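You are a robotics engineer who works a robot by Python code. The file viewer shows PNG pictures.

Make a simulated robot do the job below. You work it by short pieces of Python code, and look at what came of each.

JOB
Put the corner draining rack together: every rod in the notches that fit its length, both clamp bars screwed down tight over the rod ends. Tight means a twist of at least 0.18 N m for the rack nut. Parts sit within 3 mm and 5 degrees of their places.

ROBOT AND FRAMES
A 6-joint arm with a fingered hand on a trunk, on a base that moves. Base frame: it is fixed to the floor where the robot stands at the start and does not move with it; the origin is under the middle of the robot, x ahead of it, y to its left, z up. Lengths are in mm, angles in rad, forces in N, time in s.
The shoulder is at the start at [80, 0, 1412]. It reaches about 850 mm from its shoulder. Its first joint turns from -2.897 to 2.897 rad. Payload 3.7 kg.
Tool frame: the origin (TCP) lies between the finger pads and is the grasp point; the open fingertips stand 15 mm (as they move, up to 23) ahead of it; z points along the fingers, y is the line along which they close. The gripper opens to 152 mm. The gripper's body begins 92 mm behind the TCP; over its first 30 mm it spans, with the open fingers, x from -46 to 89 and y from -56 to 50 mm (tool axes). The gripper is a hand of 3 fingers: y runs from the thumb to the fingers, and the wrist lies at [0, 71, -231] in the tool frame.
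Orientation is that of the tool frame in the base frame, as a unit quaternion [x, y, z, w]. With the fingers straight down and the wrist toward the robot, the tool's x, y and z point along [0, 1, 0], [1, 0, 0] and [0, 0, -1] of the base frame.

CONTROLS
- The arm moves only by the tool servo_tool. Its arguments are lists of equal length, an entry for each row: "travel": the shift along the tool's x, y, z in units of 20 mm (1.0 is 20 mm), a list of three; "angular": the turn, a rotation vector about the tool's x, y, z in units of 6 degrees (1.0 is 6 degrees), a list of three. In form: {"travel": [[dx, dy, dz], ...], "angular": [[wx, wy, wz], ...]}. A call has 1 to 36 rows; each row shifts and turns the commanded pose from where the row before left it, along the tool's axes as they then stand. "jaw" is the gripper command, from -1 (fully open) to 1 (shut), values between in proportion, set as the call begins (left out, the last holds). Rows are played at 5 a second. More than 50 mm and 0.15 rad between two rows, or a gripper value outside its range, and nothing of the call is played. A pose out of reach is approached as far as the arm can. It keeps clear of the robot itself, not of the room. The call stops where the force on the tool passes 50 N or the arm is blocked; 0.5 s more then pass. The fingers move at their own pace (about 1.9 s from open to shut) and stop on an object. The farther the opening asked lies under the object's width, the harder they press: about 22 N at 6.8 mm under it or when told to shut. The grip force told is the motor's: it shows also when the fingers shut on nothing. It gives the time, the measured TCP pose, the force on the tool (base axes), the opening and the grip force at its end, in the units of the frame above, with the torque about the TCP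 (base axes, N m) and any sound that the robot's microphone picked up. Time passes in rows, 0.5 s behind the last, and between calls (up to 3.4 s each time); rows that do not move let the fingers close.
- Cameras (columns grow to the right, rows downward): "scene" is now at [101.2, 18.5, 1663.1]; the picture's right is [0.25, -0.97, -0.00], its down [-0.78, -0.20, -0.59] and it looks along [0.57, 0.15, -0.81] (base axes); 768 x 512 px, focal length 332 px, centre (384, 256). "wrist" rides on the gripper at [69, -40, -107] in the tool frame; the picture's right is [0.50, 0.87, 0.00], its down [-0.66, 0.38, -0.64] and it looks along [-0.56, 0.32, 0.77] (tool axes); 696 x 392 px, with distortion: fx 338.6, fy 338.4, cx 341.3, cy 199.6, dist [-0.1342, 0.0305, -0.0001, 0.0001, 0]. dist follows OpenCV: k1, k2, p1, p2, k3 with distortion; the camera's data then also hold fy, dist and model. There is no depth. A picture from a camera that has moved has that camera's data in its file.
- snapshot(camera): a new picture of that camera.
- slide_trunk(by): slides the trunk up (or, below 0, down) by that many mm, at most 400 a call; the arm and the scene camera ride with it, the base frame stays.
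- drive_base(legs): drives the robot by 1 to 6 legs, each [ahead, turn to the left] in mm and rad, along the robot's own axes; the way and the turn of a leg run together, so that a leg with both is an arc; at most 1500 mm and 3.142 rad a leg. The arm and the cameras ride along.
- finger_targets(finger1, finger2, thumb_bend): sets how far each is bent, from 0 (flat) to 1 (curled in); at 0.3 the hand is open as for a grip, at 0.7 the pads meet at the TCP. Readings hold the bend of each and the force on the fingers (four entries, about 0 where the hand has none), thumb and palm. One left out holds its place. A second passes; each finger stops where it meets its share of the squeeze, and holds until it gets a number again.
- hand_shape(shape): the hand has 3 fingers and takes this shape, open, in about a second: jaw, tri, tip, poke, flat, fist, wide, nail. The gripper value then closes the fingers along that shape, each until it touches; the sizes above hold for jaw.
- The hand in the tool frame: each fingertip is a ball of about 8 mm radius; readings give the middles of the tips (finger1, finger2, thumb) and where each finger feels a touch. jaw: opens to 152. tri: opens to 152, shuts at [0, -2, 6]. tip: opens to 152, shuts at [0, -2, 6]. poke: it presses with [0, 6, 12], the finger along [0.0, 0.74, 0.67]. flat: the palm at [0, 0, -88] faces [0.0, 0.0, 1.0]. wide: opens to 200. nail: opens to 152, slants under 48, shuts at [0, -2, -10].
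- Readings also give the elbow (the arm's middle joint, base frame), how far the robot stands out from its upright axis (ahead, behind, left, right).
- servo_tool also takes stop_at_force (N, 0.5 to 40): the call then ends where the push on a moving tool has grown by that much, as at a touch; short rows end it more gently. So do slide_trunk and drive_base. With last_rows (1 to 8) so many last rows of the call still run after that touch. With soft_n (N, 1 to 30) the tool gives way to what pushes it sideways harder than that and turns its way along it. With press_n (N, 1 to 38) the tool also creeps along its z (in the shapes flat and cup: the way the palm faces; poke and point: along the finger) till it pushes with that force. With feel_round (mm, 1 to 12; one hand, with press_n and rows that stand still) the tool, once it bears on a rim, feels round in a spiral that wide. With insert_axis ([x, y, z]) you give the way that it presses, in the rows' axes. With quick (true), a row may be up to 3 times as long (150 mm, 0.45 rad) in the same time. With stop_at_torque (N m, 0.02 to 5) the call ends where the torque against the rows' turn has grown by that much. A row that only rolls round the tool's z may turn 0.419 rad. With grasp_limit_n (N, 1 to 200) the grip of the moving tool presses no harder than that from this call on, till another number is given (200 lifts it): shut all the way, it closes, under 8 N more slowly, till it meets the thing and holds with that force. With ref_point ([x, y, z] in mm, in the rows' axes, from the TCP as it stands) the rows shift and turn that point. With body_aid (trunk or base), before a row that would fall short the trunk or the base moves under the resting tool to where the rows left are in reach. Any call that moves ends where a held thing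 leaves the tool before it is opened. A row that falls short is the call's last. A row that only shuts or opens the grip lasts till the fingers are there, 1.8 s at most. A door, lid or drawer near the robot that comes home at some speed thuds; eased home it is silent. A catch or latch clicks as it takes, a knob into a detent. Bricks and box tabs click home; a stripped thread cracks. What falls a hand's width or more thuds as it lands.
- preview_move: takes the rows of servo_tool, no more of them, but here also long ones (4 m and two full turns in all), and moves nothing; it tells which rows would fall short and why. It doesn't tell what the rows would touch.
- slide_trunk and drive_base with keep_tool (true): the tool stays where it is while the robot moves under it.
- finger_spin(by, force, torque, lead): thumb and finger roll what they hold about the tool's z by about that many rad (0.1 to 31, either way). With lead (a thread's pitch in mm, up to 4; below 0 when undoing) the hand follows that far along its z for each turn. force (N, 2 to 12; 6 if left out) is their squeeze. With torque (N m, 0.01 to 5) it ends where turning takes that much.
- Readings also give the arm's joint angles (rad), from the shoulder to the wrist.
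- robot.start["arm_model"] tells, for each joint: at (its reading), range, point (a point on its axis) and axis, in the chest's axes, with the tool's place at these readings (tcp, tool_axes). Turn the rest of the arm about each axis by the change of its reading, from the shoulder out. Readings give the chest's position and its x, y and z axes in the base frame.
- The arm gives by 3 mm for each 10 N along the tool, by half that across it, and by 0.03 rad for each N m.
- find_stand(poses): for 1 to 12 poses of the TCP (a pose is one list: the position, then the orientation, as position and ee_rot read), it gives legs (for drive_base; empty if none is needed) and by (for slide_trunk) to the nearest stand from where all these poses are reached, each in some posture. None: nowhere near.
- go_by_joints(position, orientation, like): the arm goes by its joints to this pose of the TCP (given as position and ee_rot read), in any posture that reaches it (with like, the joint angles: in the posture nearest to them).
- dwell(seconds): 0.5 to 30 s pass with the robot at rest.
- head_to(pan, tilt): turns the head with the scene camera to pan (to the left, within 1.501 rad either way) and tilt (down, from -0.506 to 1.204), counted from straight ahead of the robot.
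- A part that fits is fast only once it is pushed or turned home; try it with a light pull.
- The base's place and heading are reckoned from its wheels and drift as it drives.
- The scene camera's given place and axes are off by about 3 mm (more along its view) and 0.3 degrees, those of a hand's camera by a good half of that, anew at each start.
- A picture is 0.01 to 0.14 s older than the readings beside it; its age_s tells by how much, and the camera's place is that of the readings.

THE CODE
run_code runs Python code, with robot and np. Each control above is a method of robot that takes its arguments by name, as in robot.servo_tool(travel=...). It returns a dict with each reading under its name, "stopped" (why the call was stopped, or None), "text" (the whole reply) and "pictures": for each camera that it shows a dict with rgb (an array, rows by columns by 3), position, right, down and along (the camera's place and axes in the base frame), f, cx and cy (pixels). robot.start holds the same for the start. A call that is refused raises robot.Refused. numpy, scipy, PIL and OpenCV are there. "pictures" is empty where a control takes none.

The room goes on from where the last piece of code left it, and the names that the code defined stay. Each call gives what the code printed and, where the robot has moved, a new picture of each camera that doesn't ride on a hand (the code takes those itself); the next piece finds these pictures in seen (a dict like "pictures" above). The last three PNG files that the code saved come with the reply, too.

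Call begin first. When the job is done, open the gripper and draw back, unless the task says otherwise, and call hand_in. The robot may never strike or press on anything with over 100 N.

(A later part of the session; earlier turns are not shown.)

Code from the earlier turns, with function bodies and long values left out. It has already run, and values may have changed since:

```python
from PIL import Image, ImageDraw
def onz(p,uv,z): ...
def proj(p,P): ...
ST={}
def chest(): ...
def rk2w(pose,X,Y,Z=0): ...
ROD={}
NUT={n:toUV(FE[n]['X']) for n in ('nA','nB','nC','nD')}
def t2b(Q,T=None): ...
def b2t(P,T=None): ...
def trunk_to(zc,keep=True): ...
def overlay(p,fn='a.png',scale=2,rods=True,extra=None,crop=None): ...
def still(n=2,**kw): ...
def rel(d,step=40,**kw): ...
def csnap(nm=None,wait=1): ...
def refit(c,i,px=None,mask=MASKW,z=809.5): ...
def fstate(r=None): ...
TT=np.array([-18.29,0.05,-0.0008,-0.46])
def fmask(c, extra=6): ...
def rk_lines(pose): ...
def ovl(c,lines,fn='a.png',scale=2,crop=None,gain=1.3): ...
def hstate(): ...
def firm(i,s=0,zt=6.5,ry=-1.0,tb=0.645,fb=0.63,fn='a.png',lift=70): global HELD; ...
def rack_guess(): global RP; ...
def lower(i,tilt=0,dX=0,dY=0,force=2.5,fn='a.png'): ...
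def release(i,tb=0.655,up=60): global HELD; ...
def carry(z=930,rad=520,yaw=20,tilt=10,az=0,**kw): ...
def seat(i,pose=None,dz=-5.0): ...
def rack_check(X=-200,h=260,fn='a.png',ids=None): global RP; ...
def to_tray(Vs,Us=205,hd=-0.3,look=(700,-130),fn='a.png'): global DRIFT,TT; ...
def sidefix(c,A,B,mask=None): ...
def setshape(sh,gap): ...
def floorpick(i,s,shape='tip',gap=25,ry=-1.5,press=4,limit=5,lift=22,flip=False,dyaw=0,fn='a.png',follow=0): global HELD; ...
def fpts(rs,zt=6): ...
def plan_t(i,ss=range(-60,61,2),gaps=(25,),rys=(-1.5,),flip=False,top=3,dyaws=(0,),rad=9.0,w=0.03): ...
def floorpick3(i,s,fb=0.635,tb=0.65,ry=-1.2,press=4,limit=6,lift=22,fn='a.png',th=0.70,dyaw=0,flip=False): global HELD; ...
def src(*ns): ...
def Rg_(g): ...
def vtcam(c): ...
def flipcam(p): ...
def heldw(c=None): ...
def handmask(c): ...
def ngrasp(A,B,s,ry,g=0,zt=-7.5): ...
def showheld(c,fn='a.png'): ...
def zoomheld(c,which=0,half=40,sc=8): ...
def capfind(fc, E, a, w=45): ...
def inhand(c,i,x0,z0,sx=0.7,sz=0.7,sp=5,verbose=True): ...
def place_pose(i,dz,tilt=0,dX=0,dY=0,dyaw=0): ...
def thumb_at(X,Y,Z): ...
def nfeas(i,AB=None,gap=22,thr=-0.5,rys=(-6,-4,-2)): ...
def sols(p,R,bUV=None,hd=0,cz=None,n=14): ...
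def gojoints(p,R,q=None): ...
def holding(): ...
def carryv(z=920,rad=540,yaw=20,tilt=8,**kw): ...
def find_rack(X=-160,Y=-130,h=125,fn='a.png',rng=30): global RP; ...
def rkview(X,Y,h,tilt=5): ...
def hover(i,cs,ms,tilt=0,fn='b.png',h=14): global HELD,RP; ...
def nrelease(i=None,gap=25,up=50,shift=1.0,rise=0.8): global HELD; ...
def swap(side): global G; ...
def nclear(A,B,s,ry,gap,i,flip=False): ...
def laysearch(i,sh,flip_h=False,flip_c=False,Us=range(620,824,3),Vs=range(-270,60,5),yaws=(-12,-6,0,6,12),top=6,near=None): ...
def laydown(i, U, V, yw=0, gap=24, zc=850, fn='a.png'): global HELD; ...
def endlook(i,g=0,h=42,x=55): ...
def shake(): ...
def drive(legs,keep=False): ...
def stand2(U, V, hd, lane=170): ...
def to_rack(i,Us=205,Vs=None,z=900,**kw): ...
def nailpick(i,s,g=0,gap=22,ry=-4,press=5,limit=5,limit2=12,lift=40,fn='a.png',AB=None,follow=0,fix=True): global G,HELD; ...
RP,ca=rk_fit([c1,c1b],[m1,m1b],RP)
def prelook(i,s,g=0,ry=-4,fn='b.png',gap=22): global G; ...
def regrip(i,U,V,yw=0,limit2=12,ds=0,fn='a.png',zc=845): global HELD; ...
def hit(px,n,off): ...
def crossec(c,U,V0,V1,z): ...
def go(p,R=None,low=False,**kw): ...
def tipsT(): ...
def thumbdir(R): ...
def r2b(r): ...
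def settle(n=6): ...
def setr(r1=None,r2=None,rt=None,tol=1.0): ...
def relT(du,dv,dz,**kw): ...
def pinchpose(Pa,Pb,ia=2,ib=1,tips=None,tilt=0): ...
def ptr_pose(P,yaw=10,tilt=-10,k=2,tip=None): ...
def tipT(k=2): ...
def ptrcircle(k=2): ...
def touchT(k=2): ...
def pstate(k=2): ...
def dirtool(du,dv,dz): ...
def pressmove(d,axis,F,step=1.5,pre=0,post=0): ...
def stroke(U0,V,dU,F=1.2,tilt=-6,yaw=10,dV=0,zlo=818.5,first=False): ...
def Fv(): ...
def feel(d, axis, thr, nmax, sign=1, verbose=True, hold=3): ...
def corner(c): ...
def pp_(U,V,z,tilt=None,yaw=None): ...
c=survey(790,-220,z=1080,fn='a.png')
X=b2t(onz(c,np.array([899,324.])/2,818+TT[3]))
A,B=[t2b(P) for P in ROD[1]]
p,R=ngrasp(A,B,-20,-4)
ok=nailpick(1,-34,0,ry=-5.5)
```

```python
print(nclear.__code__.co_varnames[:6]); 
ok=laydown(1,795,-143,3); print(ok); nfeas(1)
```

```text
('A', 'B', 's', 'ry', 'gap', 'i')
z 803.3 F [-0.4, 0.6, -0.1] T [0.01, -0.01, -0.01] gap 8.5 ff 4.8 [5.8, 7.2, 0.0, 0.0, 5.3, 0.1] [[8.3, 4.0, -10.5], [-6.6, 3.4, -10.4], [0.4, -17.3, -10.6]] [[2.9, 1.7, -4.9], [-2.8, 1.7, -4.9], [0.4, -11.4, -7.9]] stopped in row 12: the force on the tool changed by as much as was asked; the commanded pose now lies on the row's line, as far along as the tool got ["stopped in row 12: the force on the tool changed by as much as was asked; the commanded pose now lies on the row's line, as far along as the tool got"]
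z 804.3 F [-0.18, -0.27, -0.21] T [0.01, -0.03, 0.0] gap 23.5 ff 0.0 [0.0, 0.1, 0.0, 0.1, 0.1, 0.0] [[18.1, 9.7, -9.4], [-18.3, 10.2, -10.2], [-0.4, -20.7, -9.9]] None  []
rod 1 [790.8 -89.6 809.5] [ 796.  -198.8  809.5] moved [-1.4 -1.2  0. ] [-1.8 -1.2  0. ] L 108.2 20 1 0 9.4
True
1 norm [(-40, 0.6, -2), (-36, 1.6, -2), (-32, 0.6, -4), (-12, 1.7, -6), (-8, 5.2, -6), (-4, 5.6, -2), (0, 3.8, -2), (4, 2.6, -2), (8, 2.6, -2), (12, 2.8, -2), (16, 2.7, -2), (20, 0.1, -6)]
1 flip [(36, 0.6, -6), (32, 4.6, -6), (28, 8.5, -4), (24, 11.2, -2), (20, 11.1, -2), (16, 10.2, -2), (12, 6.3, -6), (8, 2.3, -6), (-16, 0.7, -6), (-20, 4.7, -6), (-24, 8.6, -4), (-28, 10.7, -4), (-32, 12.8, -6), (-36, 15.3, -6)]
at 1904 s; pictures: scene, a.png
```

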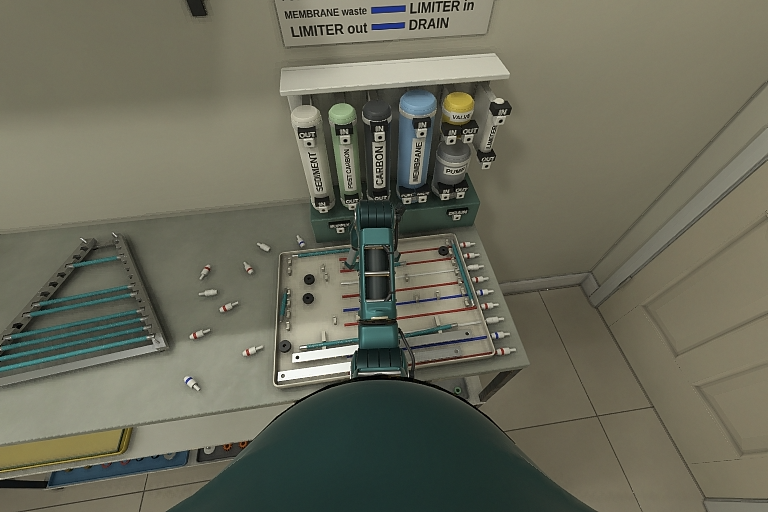

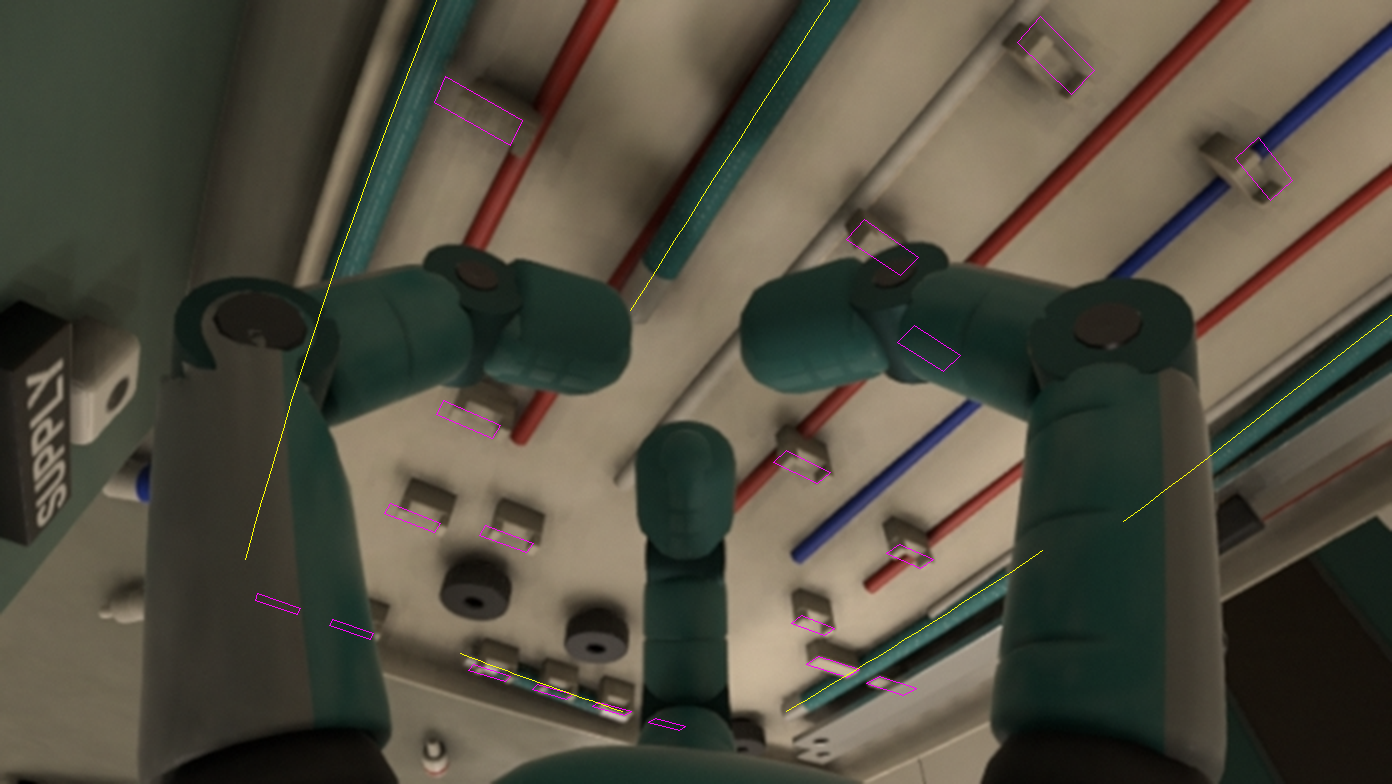

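```python
ok=nailpick(1,-2,0,ry=-3); print(ok)
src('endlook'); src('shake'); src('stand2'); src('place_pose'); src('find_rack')
```

```text
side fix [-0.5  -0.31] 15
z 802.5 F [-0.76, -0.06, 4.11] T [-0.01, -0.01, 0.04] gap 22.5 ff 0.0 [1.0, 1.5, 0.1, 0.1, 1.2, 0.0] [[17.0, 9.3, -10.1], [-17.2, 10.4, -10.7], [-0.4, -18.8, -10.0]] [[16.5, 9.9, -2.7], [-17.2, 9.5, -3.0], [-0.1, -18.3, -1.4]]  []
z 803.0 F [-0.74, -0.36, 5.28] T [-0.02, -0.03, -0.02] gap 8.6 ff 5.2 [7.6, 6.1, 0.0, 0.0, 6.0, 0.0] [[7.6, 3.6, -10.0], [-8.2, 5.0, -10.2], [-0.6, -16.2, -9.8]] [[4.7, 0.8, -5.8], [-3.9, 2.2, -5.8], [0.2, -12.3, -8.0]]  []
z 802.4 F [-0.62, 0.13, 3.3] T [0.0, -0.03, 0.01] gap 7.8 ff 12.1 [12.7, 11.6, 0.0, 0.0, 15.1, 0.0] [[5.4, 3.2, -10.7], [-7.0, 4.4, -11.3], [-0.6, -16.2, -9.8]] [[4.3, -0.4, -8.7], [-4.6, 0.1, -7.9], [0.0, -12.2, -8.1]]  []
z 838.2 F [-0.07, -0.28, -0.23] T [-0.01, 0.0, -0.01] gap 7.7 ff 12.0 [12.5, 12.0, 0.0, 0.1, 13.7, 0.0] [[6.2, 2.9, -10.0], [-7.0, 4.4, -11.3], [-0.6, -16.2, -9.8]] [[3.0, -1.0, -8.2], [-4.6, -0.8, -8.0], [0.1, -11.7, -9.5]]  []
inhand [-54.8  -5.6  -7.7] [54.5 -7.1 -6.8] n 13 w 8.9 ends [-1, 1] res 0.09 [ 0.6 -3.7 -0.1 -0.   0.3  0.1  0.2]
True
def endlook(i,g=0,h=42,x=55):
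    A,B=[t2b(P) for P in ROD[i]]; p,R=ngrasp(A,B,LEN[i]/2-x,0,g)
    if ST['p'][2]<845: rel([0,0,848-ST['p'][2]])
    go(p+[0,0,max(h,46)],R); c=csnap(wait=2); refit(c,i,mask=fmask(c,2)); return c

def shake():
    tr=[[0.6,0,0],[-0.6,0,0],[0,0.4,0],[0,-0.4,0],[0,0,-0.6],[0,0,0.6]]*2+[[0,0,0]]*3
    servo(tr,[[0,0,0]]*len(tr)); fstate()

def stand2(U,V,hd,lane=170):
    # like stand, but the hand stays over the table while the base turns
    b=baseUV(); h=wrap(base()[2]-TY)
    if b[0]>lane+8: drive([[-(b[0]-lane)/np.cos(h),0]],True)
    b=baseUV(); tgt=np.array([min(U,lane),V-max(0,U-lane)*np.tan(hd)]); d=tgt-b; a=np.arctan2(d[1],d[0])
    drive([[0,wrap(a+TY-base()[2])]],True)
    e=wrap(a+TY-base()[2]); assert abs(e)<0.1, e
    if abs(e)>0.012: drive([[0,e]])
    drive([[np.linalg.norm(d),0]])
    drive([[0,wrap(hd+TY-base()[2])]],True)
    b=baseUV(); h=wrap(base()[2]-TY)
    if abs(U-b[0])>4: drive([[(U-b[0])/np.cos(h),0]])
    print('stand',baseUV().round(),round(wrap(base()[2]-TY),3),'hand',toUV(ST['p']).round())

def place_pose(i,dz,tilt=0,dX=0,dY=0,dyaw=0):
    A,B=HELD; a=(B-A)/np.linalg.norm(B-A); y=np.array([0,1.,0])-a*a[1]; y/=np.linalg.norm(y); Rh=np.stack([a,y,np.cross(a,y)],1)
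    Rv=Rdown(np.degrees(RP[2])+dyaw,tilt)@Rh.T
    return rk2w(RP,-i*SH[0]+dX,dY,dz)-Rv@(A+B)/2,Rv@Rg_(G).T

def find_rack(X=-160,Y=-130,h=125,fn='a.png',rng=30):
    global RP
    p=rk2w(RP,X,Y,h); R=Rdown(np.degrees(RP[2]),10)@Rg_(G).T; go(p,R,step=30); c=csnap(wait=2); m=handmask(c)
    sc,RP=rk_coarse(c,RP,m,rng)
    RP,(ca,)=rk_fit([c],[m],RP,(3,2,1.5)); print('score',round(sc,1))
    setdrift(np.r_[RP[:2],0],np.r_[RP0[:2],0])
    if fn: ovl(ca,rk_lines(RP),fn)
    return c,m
at 1918 s; pictures: scene, a.png
```

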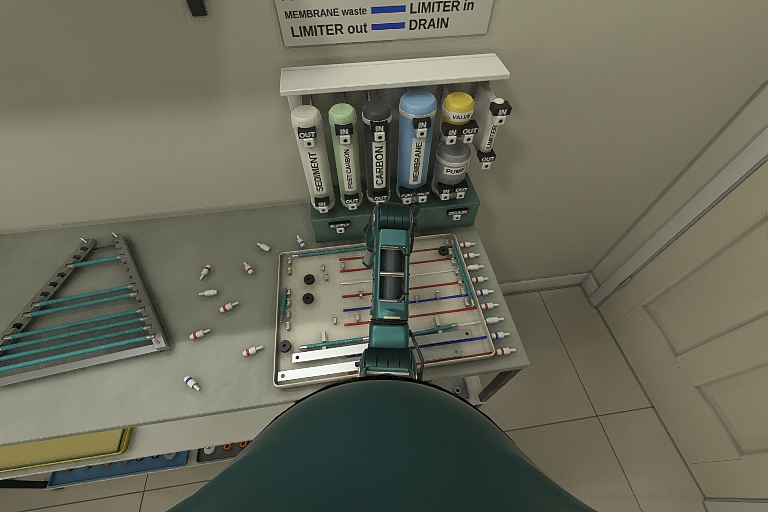

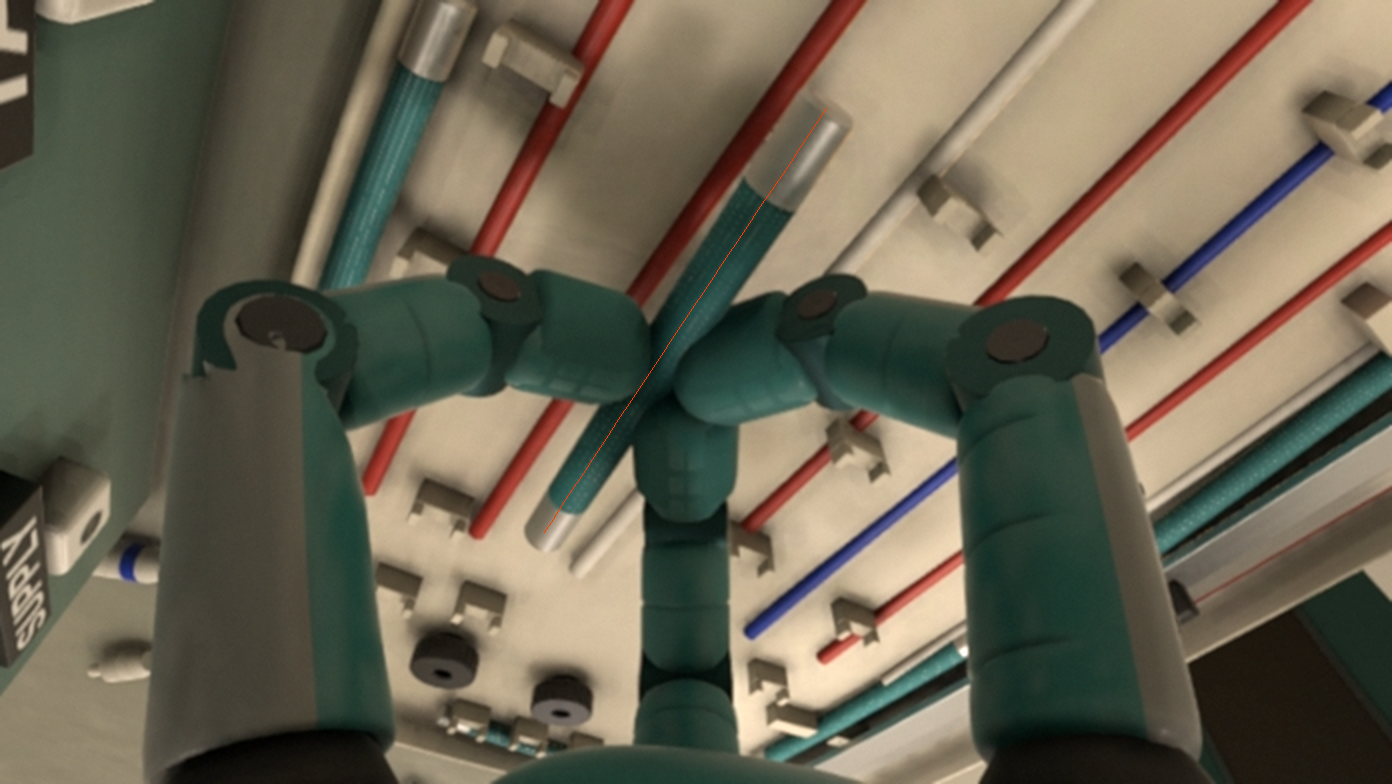

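```python
rel([0,0,20],step=8); shake(); assert holding()
ROD.pop(1)
c1,m1=to_rack(1,226,745,X=-130)
print(RP, chest()[0])
```

```text
z 858.5 F [0.27, -0.38, -0.11] T [-0.04, -0.02, -0.02] gap 7.7 ff 11.6 [12.9, 12.3, 0.0, 0.0, 14.0, 0.0] [[6.2, 2.9, -10.0], [-7.0, 4.4, -11.3], [-0.6, -16.2, -9.8]] [[3.2, -1.3, -7.2], [-4.3, -1.2, -8.9], [-0.1, -11.6, -9.5]]  []
!! drive stopped in leg 1: the robot was blocked (the scanner: something stands in the base's way); the commanded pose is now the measured one
stand [219. 761.] -0.164 hand [587. 671. 901.]
z 901.0 F [-0.3, 0.0, -0.3] T [0.02, 0.0, -0.02] gap 7.7 ff 12.4 [13.9, 0.1, 0.1, 0.0, 14.2, 0.0] [[6.2, 2.9, -10.0], [-7.0, 4.4, -11.3], [-0.6, -16.2, -9.8]] [[3.3, -0.7, -8.0], None, [-0.2, -12.3, -9.2]] stopped in leg 1: the robot was blocked (the scanner: something stands in the base's way); the commanded pose is now the measured one ["stopped in leg 1: the robot was blocked (the scanner: something stands in the base's way); the commanded pose is now the measured one"]
rack [698.414, 700.9169, 0.2374, 827.1649] d [-0.159, 0.091, 0.003, -0.005] [27] res 0.08
score 6.3
[6.98414015e+02 7.00916899e+02 2.37446145e-01 8.27164922e+02] [ -42.5  767.2 1271.3]
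at 1965 s; pictures: scene, a.png
```

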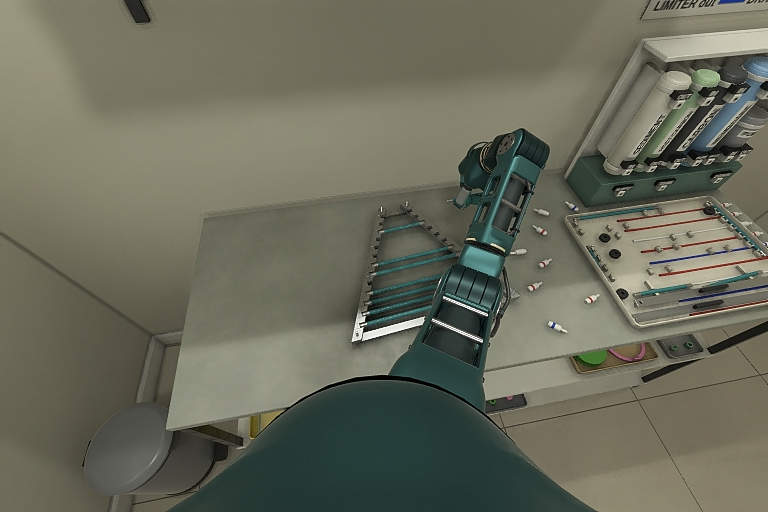

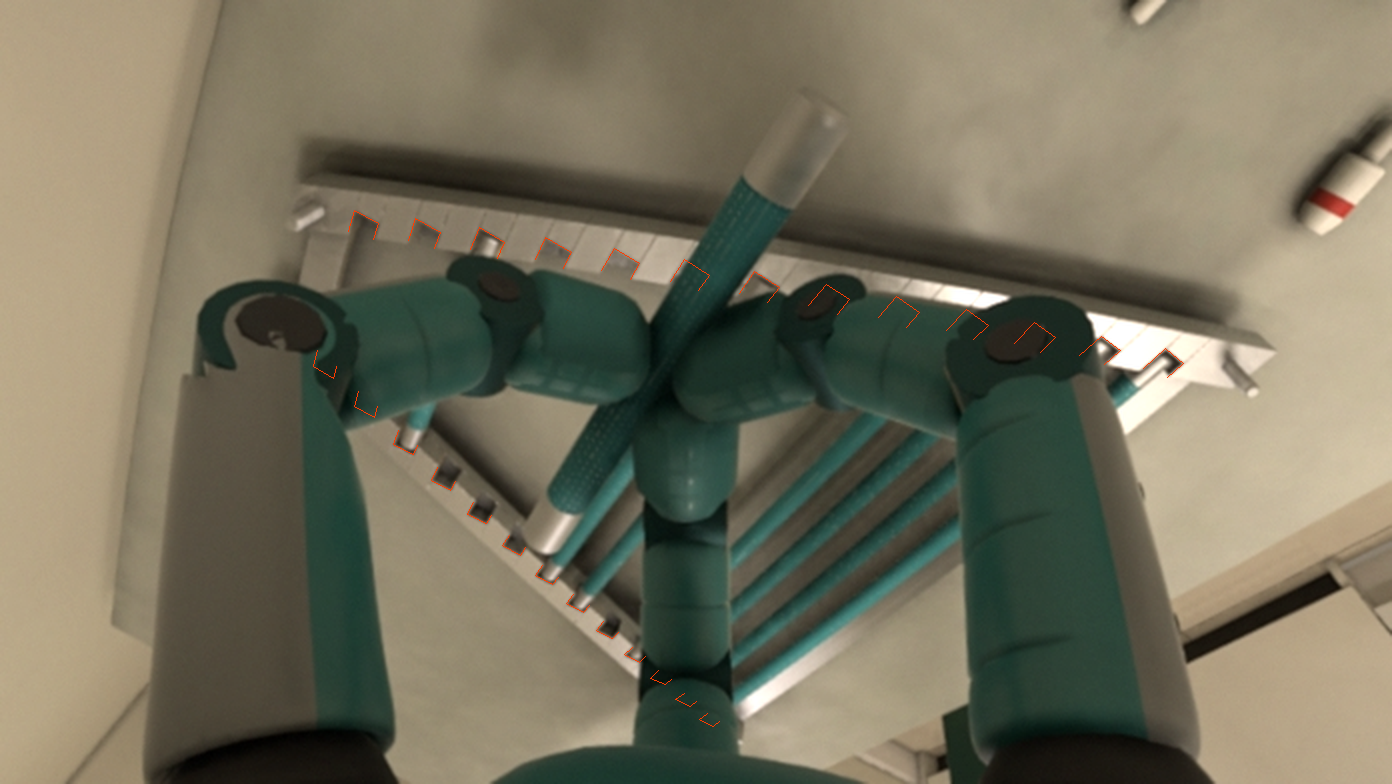

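```python
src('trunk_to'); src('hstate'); still(3); fstate()
for tilt in (0,5,10):
  for cz in (1271,1190,1140):
    p,R=place_pose(1,-5,tilt); p2,_=place_pose(1,45,tilt)
    print(tilt,cz,sols(p,R,cz=cz),[s[1] for s in sols(p2,R,cz=cz)])
```

```text
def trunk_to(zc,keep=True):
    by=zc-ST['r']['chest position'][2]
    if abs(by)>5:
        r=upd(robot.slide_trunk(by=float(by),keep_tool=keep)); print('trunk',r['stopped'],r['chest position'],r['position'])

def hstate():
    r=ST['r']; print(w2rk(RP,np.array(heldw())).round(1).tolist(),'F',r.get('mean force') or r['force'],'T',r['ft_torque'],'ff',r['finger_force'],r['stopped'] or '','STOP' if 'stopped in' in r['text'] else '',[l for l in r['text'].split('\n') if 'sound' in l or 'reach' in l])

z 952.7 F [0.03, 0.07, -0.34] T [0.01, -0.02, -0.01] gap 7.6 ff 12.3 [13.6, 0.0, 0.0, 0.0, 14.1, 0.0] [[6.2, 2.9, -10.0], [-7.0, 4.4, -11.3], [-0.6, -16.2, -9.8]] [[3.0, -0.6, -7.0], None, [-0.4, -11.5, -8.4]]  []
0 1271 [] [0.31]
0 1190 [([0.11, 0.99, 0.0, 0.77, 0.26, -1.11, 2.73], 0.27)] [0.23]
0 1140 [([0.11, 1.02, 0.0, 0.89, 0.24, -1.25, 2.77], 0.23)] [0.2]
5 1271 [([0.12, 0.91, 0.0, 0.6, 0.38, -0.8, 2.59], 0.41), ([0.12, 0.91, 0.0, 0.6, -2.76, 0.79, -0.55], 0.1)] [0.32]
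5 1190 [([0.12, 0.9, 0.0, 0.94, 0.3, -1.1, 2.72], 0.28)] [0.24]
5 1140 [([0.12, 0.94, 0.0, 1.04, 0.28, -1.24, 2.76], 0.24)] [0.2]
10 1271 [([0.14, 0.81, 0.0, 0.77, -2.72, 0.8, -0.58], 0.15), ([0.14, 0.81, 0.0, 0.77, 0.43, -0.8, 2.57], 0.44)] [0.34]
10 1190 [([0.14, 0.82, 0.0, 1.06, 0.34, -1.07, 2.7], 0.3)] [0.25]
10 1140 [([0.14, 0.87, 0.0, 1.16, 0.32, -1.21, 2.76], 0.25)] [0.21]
at 1966 s; pictures: scene
```

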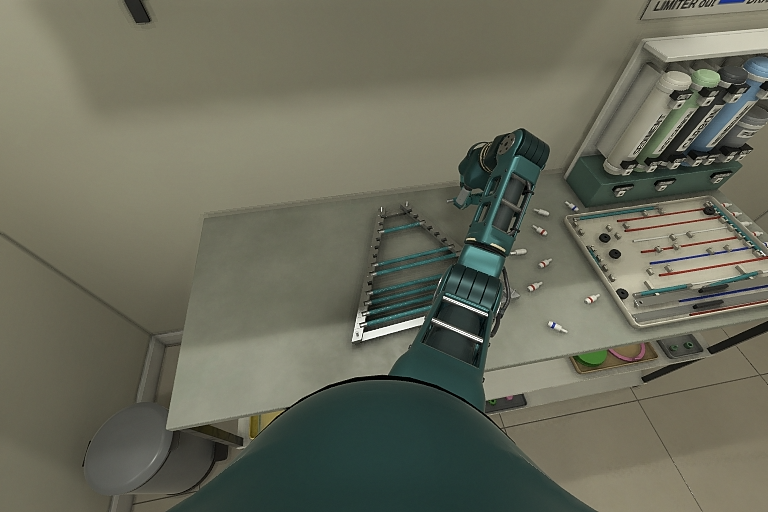

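```python
trunk_to(1190); assert holding()
c2,m2=rkview(-60,-40,85,5)
c=hover(1,[c1,c2],[m1,m2],0)
```

```text
trunk None [-41.9, 765.8, 1193.3] [616.0, 537.3, 951.7]
inhand [-54.6  -5.7  -7.9] [54.6 -7.7 -6.5] n 13 w 9.15 ends [-1, 1] res 0.17 [ 0.6 -3.4 -0.1  0.1  0.4  0.1  0.2]
z 864.7 F [-0.27, -0.06, -0.4] T [-0.01, -0.01, -0.02] gap 7.6 ff 12.0 [13.8, 0.0, 0.0, 0.0, 13.8, 0.1] [[6.2, 2.9, -10.0], [-7.0, 4.4, -11.3], [-0.6, -16.2, -9.8]] [[2.9, -0.2, -6.6], None, [0.6, -12.4, -7.8]]  []
inhand [-54.7  -5.9  -7.7] [54.6 -7.2 -6.7] n 7 w 9.03 ends [-1, 1] res 0.06 [ 0.6 -3.5 -0.1 -0.1  0.2  0.1  0.2]
z 833.8 F [-0.01, -0.13, -0.41] T [0.02, 0.01, 0.01] gap 7.6 ff 12.0 [0.1, 0.0, 0.0, 0.1, 13.8, 0.0] [[6.2, 2.9, -10.0], [-7.0, 4.4, -11.3], [-0.6, -16.2, -9.8]] [None, None, [-0.1, -12.1, -8.0]]  []
inhand [-54.6  -5.9  -7.9] [54.7 -7.7 -6.5] n 13 w 9.6 ends [-1, 1] res 0.23 [ 0.6 -3.3 -0.1  0.1  0.3  0.1  0.2]
rack [699.0122, 701.1467, 0.2366, 826.9508] d [0.598, 0.23, -0.001, -0.214] [29, 24, 17, 19] res 0.08
[[-25.8, 55.2, 14.4], [-25.5, -54.1, 13.9]] F [-0.01, -0.13, -0.41] T [0.02, 0.01, 0.01] ff 12.0   []
at 1973 s; pictures: scene, b.png
```

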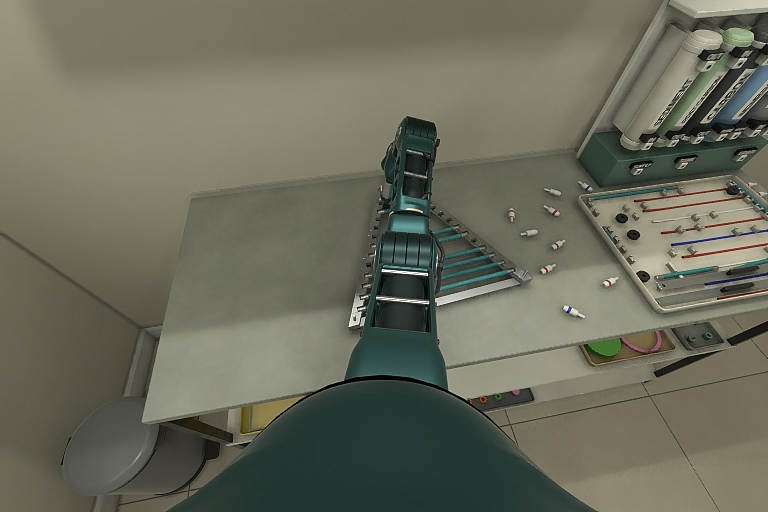

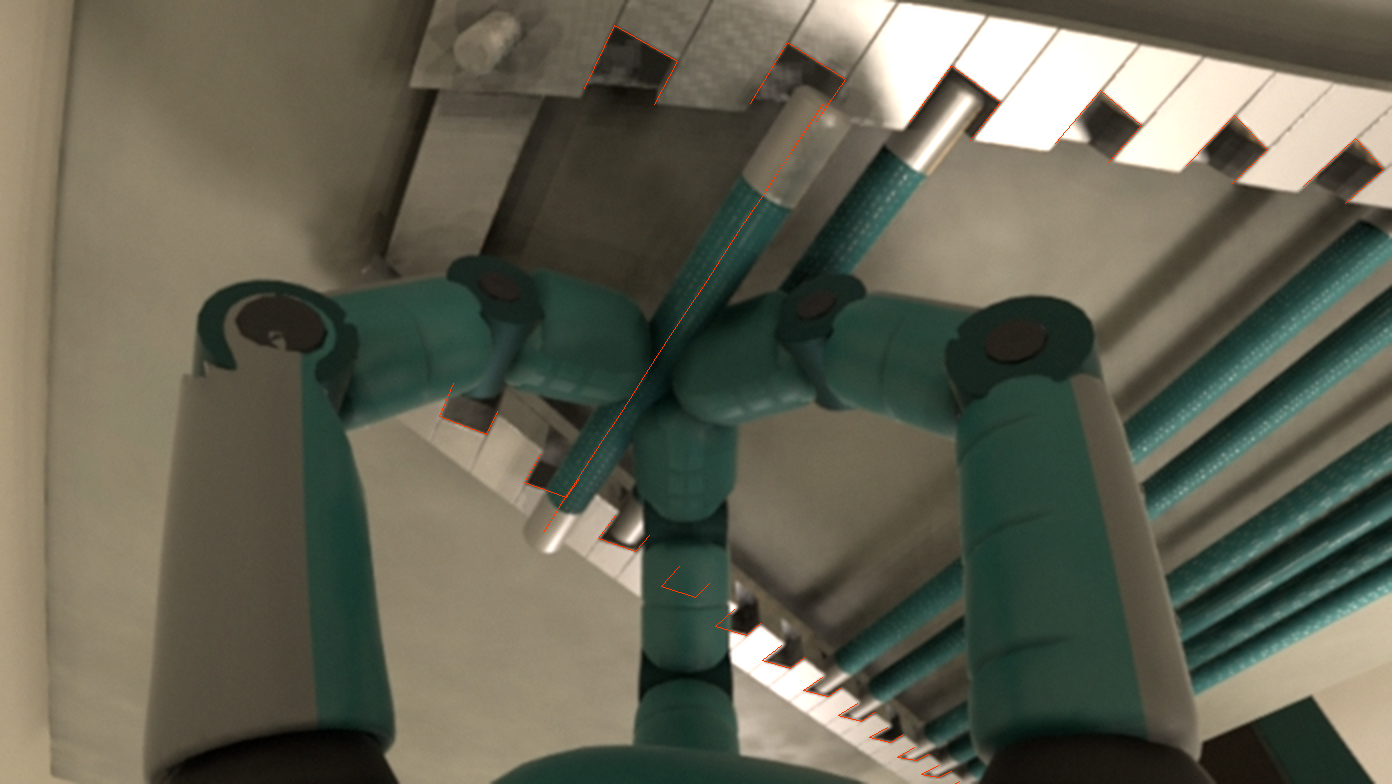

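```python
z=lower(1,0,dX=0.7,force=1.8); print(z); fstate()
```

```text
[[-24.3, 53.5, 2.5], [-24.0, -55.8, 1.8]] F [-0.54, -0.15, -0.06] T [-0.01, 0.01, -0.01] ff 4.8   []
2.1247842856566876
z 821.8 F [-0.54, -0.15, -0.06] T [-0.01, 0.01, -0.01] gap 7.9 ff 4.8 [9.8, 0.4, 0.0, 0.1, 8.0, 0.0] [[5.9, 4.3, -9.8], [-7.0, 4.4, -11.3], [-0.6, -16.2, -9.8]] [[3.3, -1.1, -6.4], None, [-0.5, -11.6, -8.8]]  []
at 1977 s; pictures: scene, a.png
```

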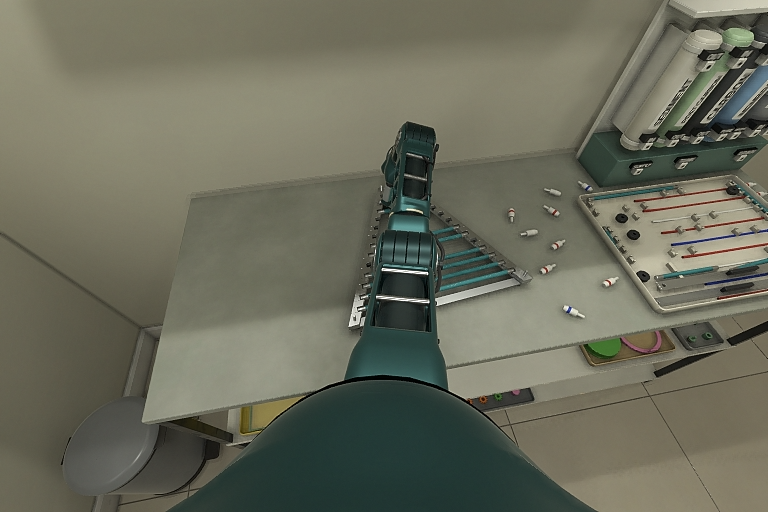

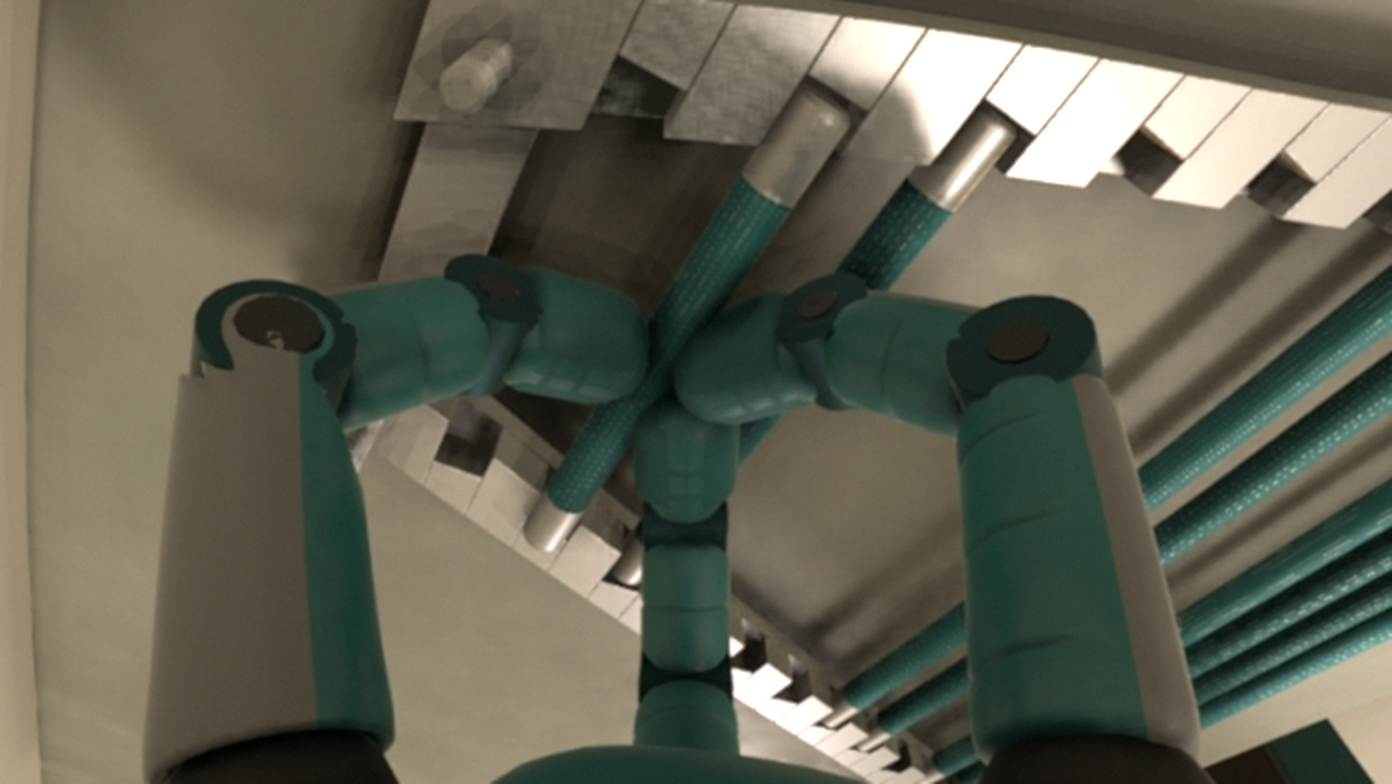

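```python
c=csnap(wait=1)
HELD=inhand(c,1,ST['x0'],ST['z0'],sp=10); hstate()
def zoom2(c,pts,fn='a.png',r=45,s=7,lines=None):
    cc=dict(c); cc['rgb']=np.clip(c['rgb']*1.2,0,255).astype(np.uint8)
    overlay(cc,'tmp_z.jpg',s,rods=False,extra=lines or []); I=Image.open('tmp_z.jpg')
    O=Image.new('RGB',(2*r*s*len(pts),2*r*s))
    for k,P in enumerate(pts):
        u=proj(c,P); O.paste(I.crop((int((u[0]-r)*s),int((u[1]-r)*s),int((u[0]+r)*s),int((u[1]+r)*s))),(2*r*s*k,0))
    O.save(fn)
zoom2(c,heldw(),lines=rk_lines(RP))
```

```text
inhand [-54.5  -5.9  -7.7] [54.8 -7.9 -6.7] n 12 w 9.67 ends [-1, 1] res 0.19 [ 0.6 -3.2 -0.1  0.   0.4  0.1  0.2]
[[-23.5, 54.2, 2.3], [-23.1, -55.1, 1.9]] F [0.28, 0.25, 0.22] T [-0.02, 0.04, -0.03] ff 4.5   []
at 1977 s; pictures: scene, a.png
```

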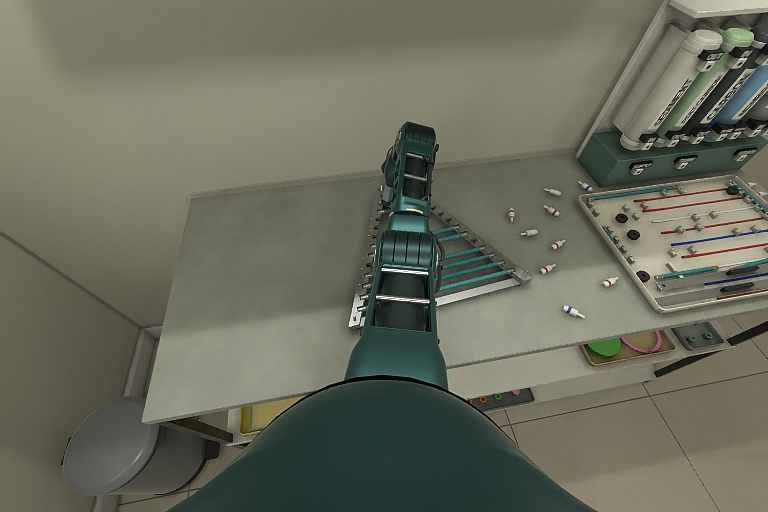

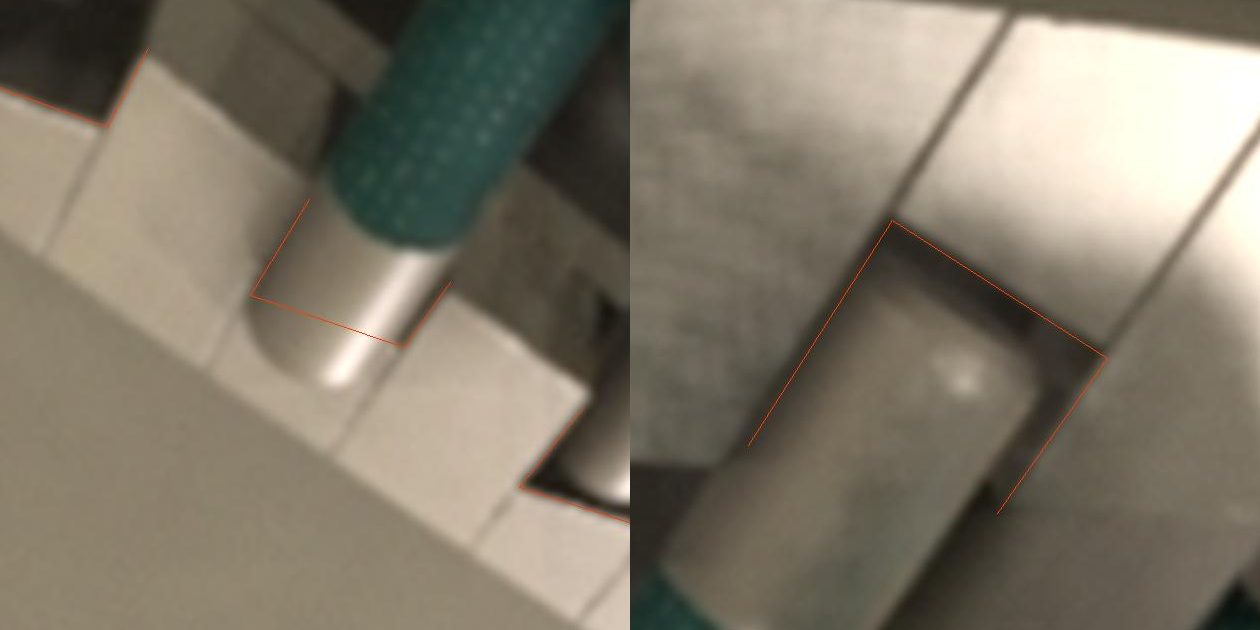

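```python
ex=rk2w(RP,1,0,0)-rk2w(RP,0,0,0); ey=rk2w(RP,0,1,0)-rk2w(RP,0,0,0)
rel(-ex*1.0,hold=2); hstate()
rel([0,0,-6],step=0.8,stop_at_force=1.8); still(3); hstate(); fstate()
c=csnap(wait=0); HELD=inhand(c,1,ST['x0'],ST['z0'],sp=10); hstate(); zoom2(c,heldw(),lines=rk_lines(RP))
```

```text
[[-25.2, 54.1, 2.4], [-24.7, -55.2, 2.0]] F [0.89, 0.13, 0.24] T [0.0, 0.04, -0.01] ff 4.5   []
[[-25.6, 54.1, 2.5], [-25.2, -55.2, 2.2]] F [-0.08, 0.28, 1.2] T [-0.03, 0.04, -0.01] ff 4.5   []
z 822.1 F [-0.08, 0.28, 1.2] T [-0.03, 0.04, -0.01] gap 7.4 ff 4.5 [0.5, 0.9, 0.0, 0.0, 7.2, 0.1] [[5.9, 4.3, -9.8], [-6.7, 4.0, -9.2], [-0.6, -16.2, -9.8]] [[25.6, 18.0, -5.9], [-26.7, 18.4, -6.6], [0.3, -12.4, -6.5]]  []
inhand [-54.2  -6.   -6.9] [55.1 -8.  -7.6] n 12 w 9.74 ends [-1, 1] res 0.16 [ 0.6 -2.8  0.   0.   0.4  0.1  0.1]
[[-25.1, 53.9, 1.3], [-24.6, -55.3, 2.8]] F [-0.08, 0.28, 1.2] T [-0.03, 0.04, -0.01] ff 4.5   []
at 1980 s; pictures: scene, a.png
```

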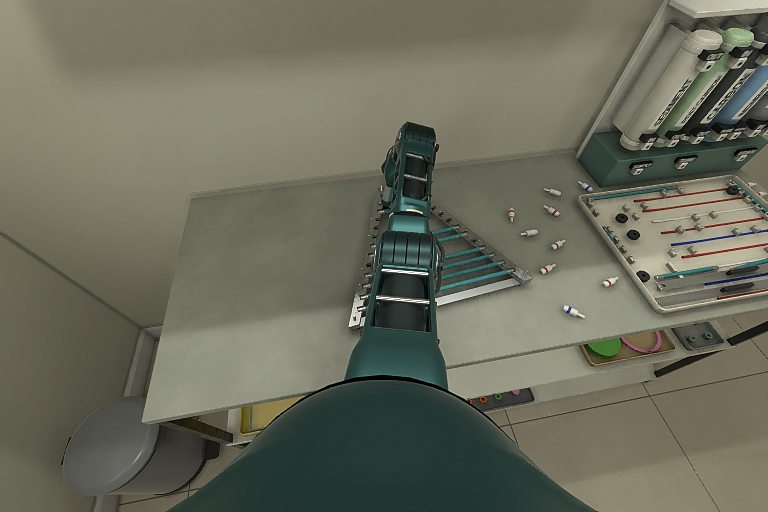

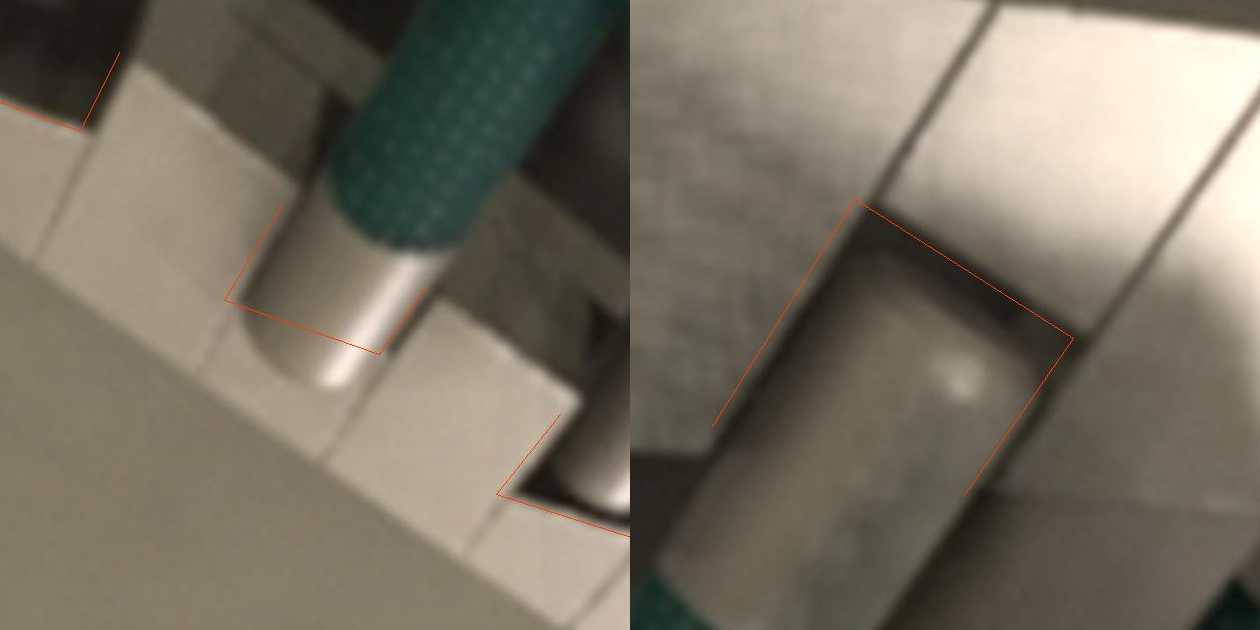

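```python
ok=nrelease(1,gap=20,up=70,rise=1.5,shift=0.3); print(ok)
c=csnap(wait=1); ovl(c,[],'b.png',scale=1)
```

```text
z 823.1 F [0.57, 0.05, 0.34] T [-0.02, 0.02, 0.02] gap 20.6 ff 0.3 [0.1, 0.0, 0.0, 0.0, 0.0, 0.0] [[15.8, 8.4, -9.8], [-16.4, 8.3, -10.4], [-0.1, -19.0, -10.0]] None  []
True
at 1986 s; pictures: scene, b.png
```

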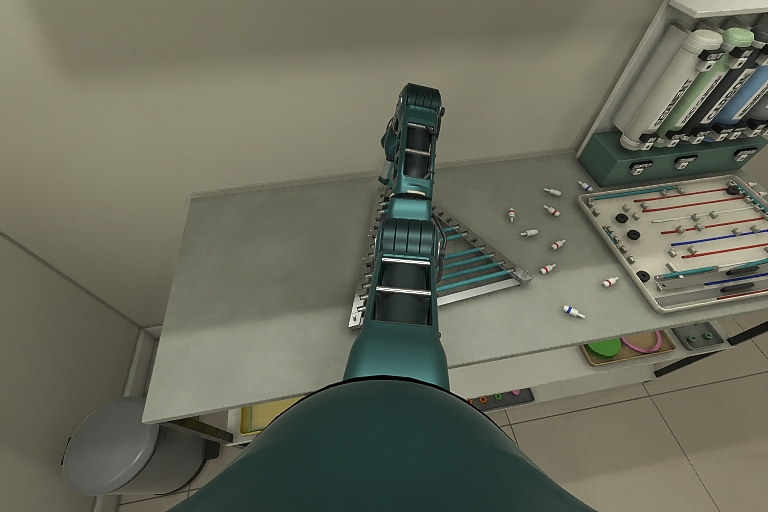

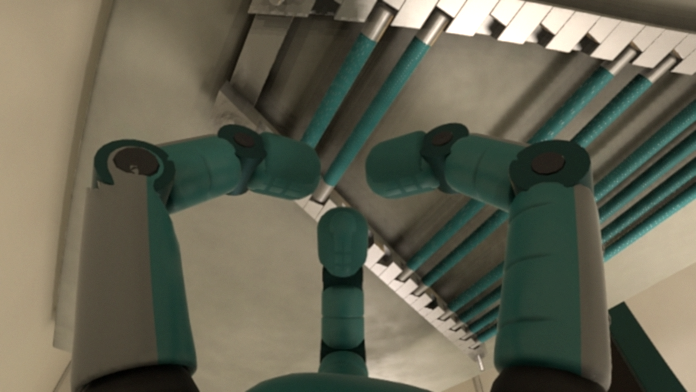

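```python
rel([0,0,110]); ca=rack_check(-110,245,ids=[1,2,6])
```

```text
rack [698.5971, 700.8433, 0.2376, 826.5989] d [-0.415, -0.303, 0.001, -0.352] [45] res 0.06
1 want X -25.0 [-25.4  55.1  -5. ] [-25.5 -53.9  -5. ] 1 1 L 109.0 w 10.33
2 want X -49.9 [-49.9  65.3  -5. ] [-50.4 -66.   -5. ] 1 1 L 131.3 w 10.58
6 want X -149.8 [-151.4  110.    -5. ] [-150.9 -109.7   -5. ] 1 1 L 219.8 w 10.56
at 1991 s; pictures: scene, a.png
```

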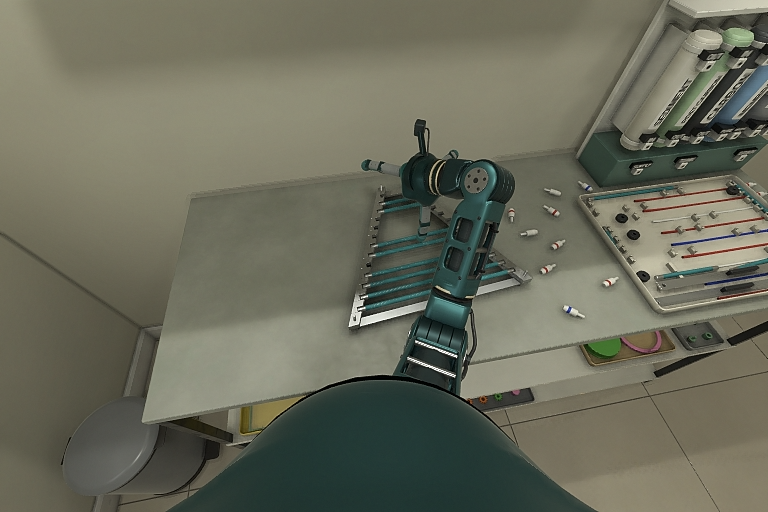

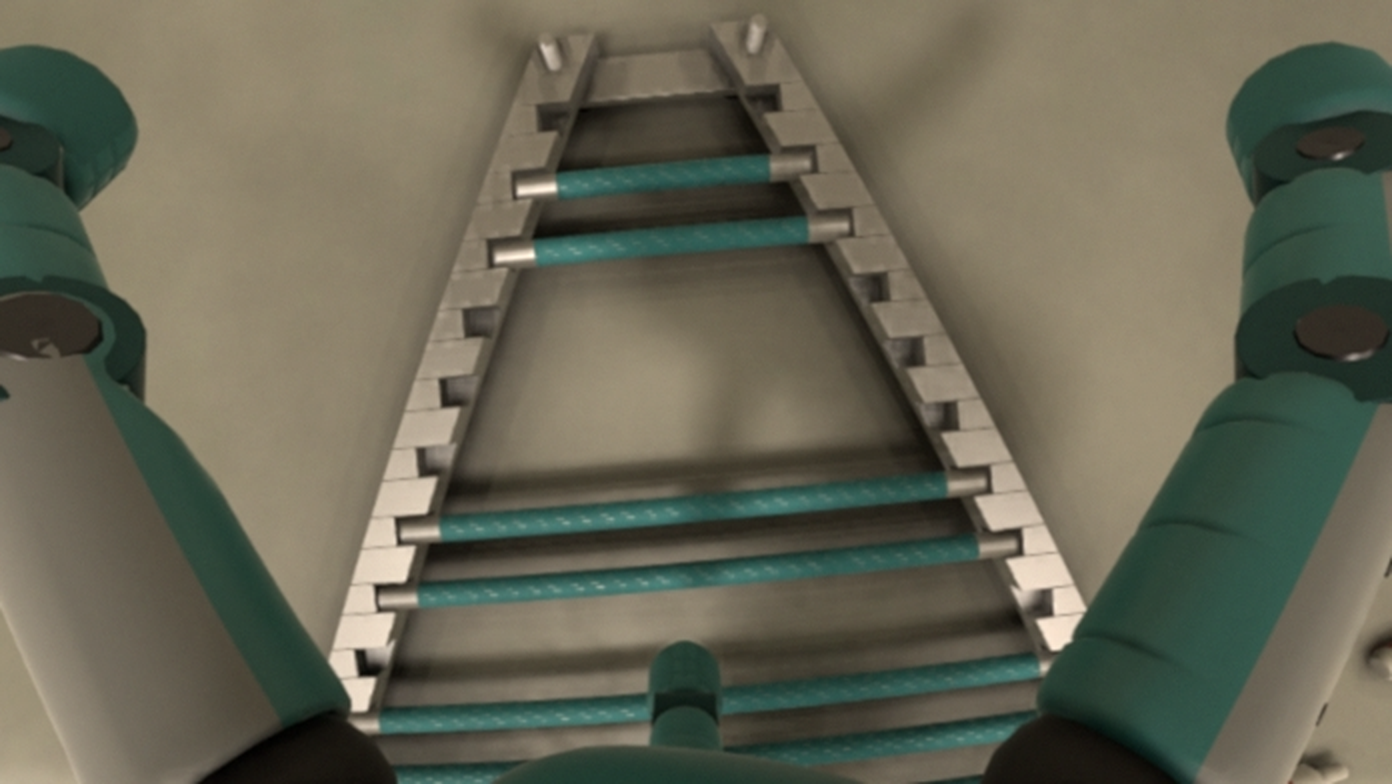

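```python
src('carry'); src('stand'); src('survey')
carry(); trunk_to(1290)
c=to_tray(30,Us=175,look=(660,-110))
```

```text
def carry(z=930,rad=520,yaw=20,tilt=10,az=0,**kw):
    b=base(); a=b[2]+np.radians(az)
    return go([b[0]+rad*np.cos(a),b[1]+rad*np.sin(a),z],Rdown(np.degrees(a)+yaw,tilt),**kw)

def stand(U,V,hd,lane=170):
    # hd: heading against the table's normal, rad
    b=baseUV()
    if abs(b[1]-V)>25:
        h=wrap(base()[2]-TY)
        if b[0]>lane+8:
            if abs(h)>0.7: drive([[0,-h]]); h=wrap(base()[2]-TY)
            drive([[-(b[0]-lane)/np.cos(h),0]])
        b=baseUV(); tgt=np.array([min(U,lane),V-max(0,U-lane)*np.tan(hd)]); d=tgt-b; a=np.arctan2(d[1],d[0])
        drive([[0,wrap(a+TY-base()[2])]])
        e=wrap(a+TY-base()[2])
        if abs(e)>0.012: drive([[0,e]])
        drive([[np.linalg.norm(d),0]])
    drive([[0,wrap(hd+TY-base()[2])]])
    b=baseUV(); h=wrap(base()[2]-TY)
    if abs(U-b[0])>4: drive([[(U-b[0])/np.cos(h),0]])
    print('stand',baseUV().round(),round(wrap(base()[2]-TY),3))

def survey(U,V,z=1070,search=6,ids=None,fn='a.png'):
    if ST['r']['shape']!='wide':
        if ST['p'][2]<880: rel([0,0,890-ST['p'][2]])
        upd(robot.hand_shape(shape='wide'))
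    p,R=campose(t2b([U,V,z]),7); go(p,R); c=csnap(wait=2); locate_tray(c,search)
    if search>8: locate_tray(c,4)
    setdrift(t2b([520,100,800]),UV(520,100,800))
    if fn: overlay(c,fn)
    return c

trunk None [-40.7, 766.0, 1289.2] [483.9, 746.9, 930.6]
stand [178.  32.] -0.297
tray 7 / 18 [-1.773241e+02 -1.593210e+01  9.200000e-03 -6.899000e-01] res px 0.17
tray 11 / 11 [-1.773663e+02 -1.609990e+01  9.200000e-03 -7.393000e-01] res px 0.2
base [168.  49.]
at 2011 s; pictures: scene, a.png
```

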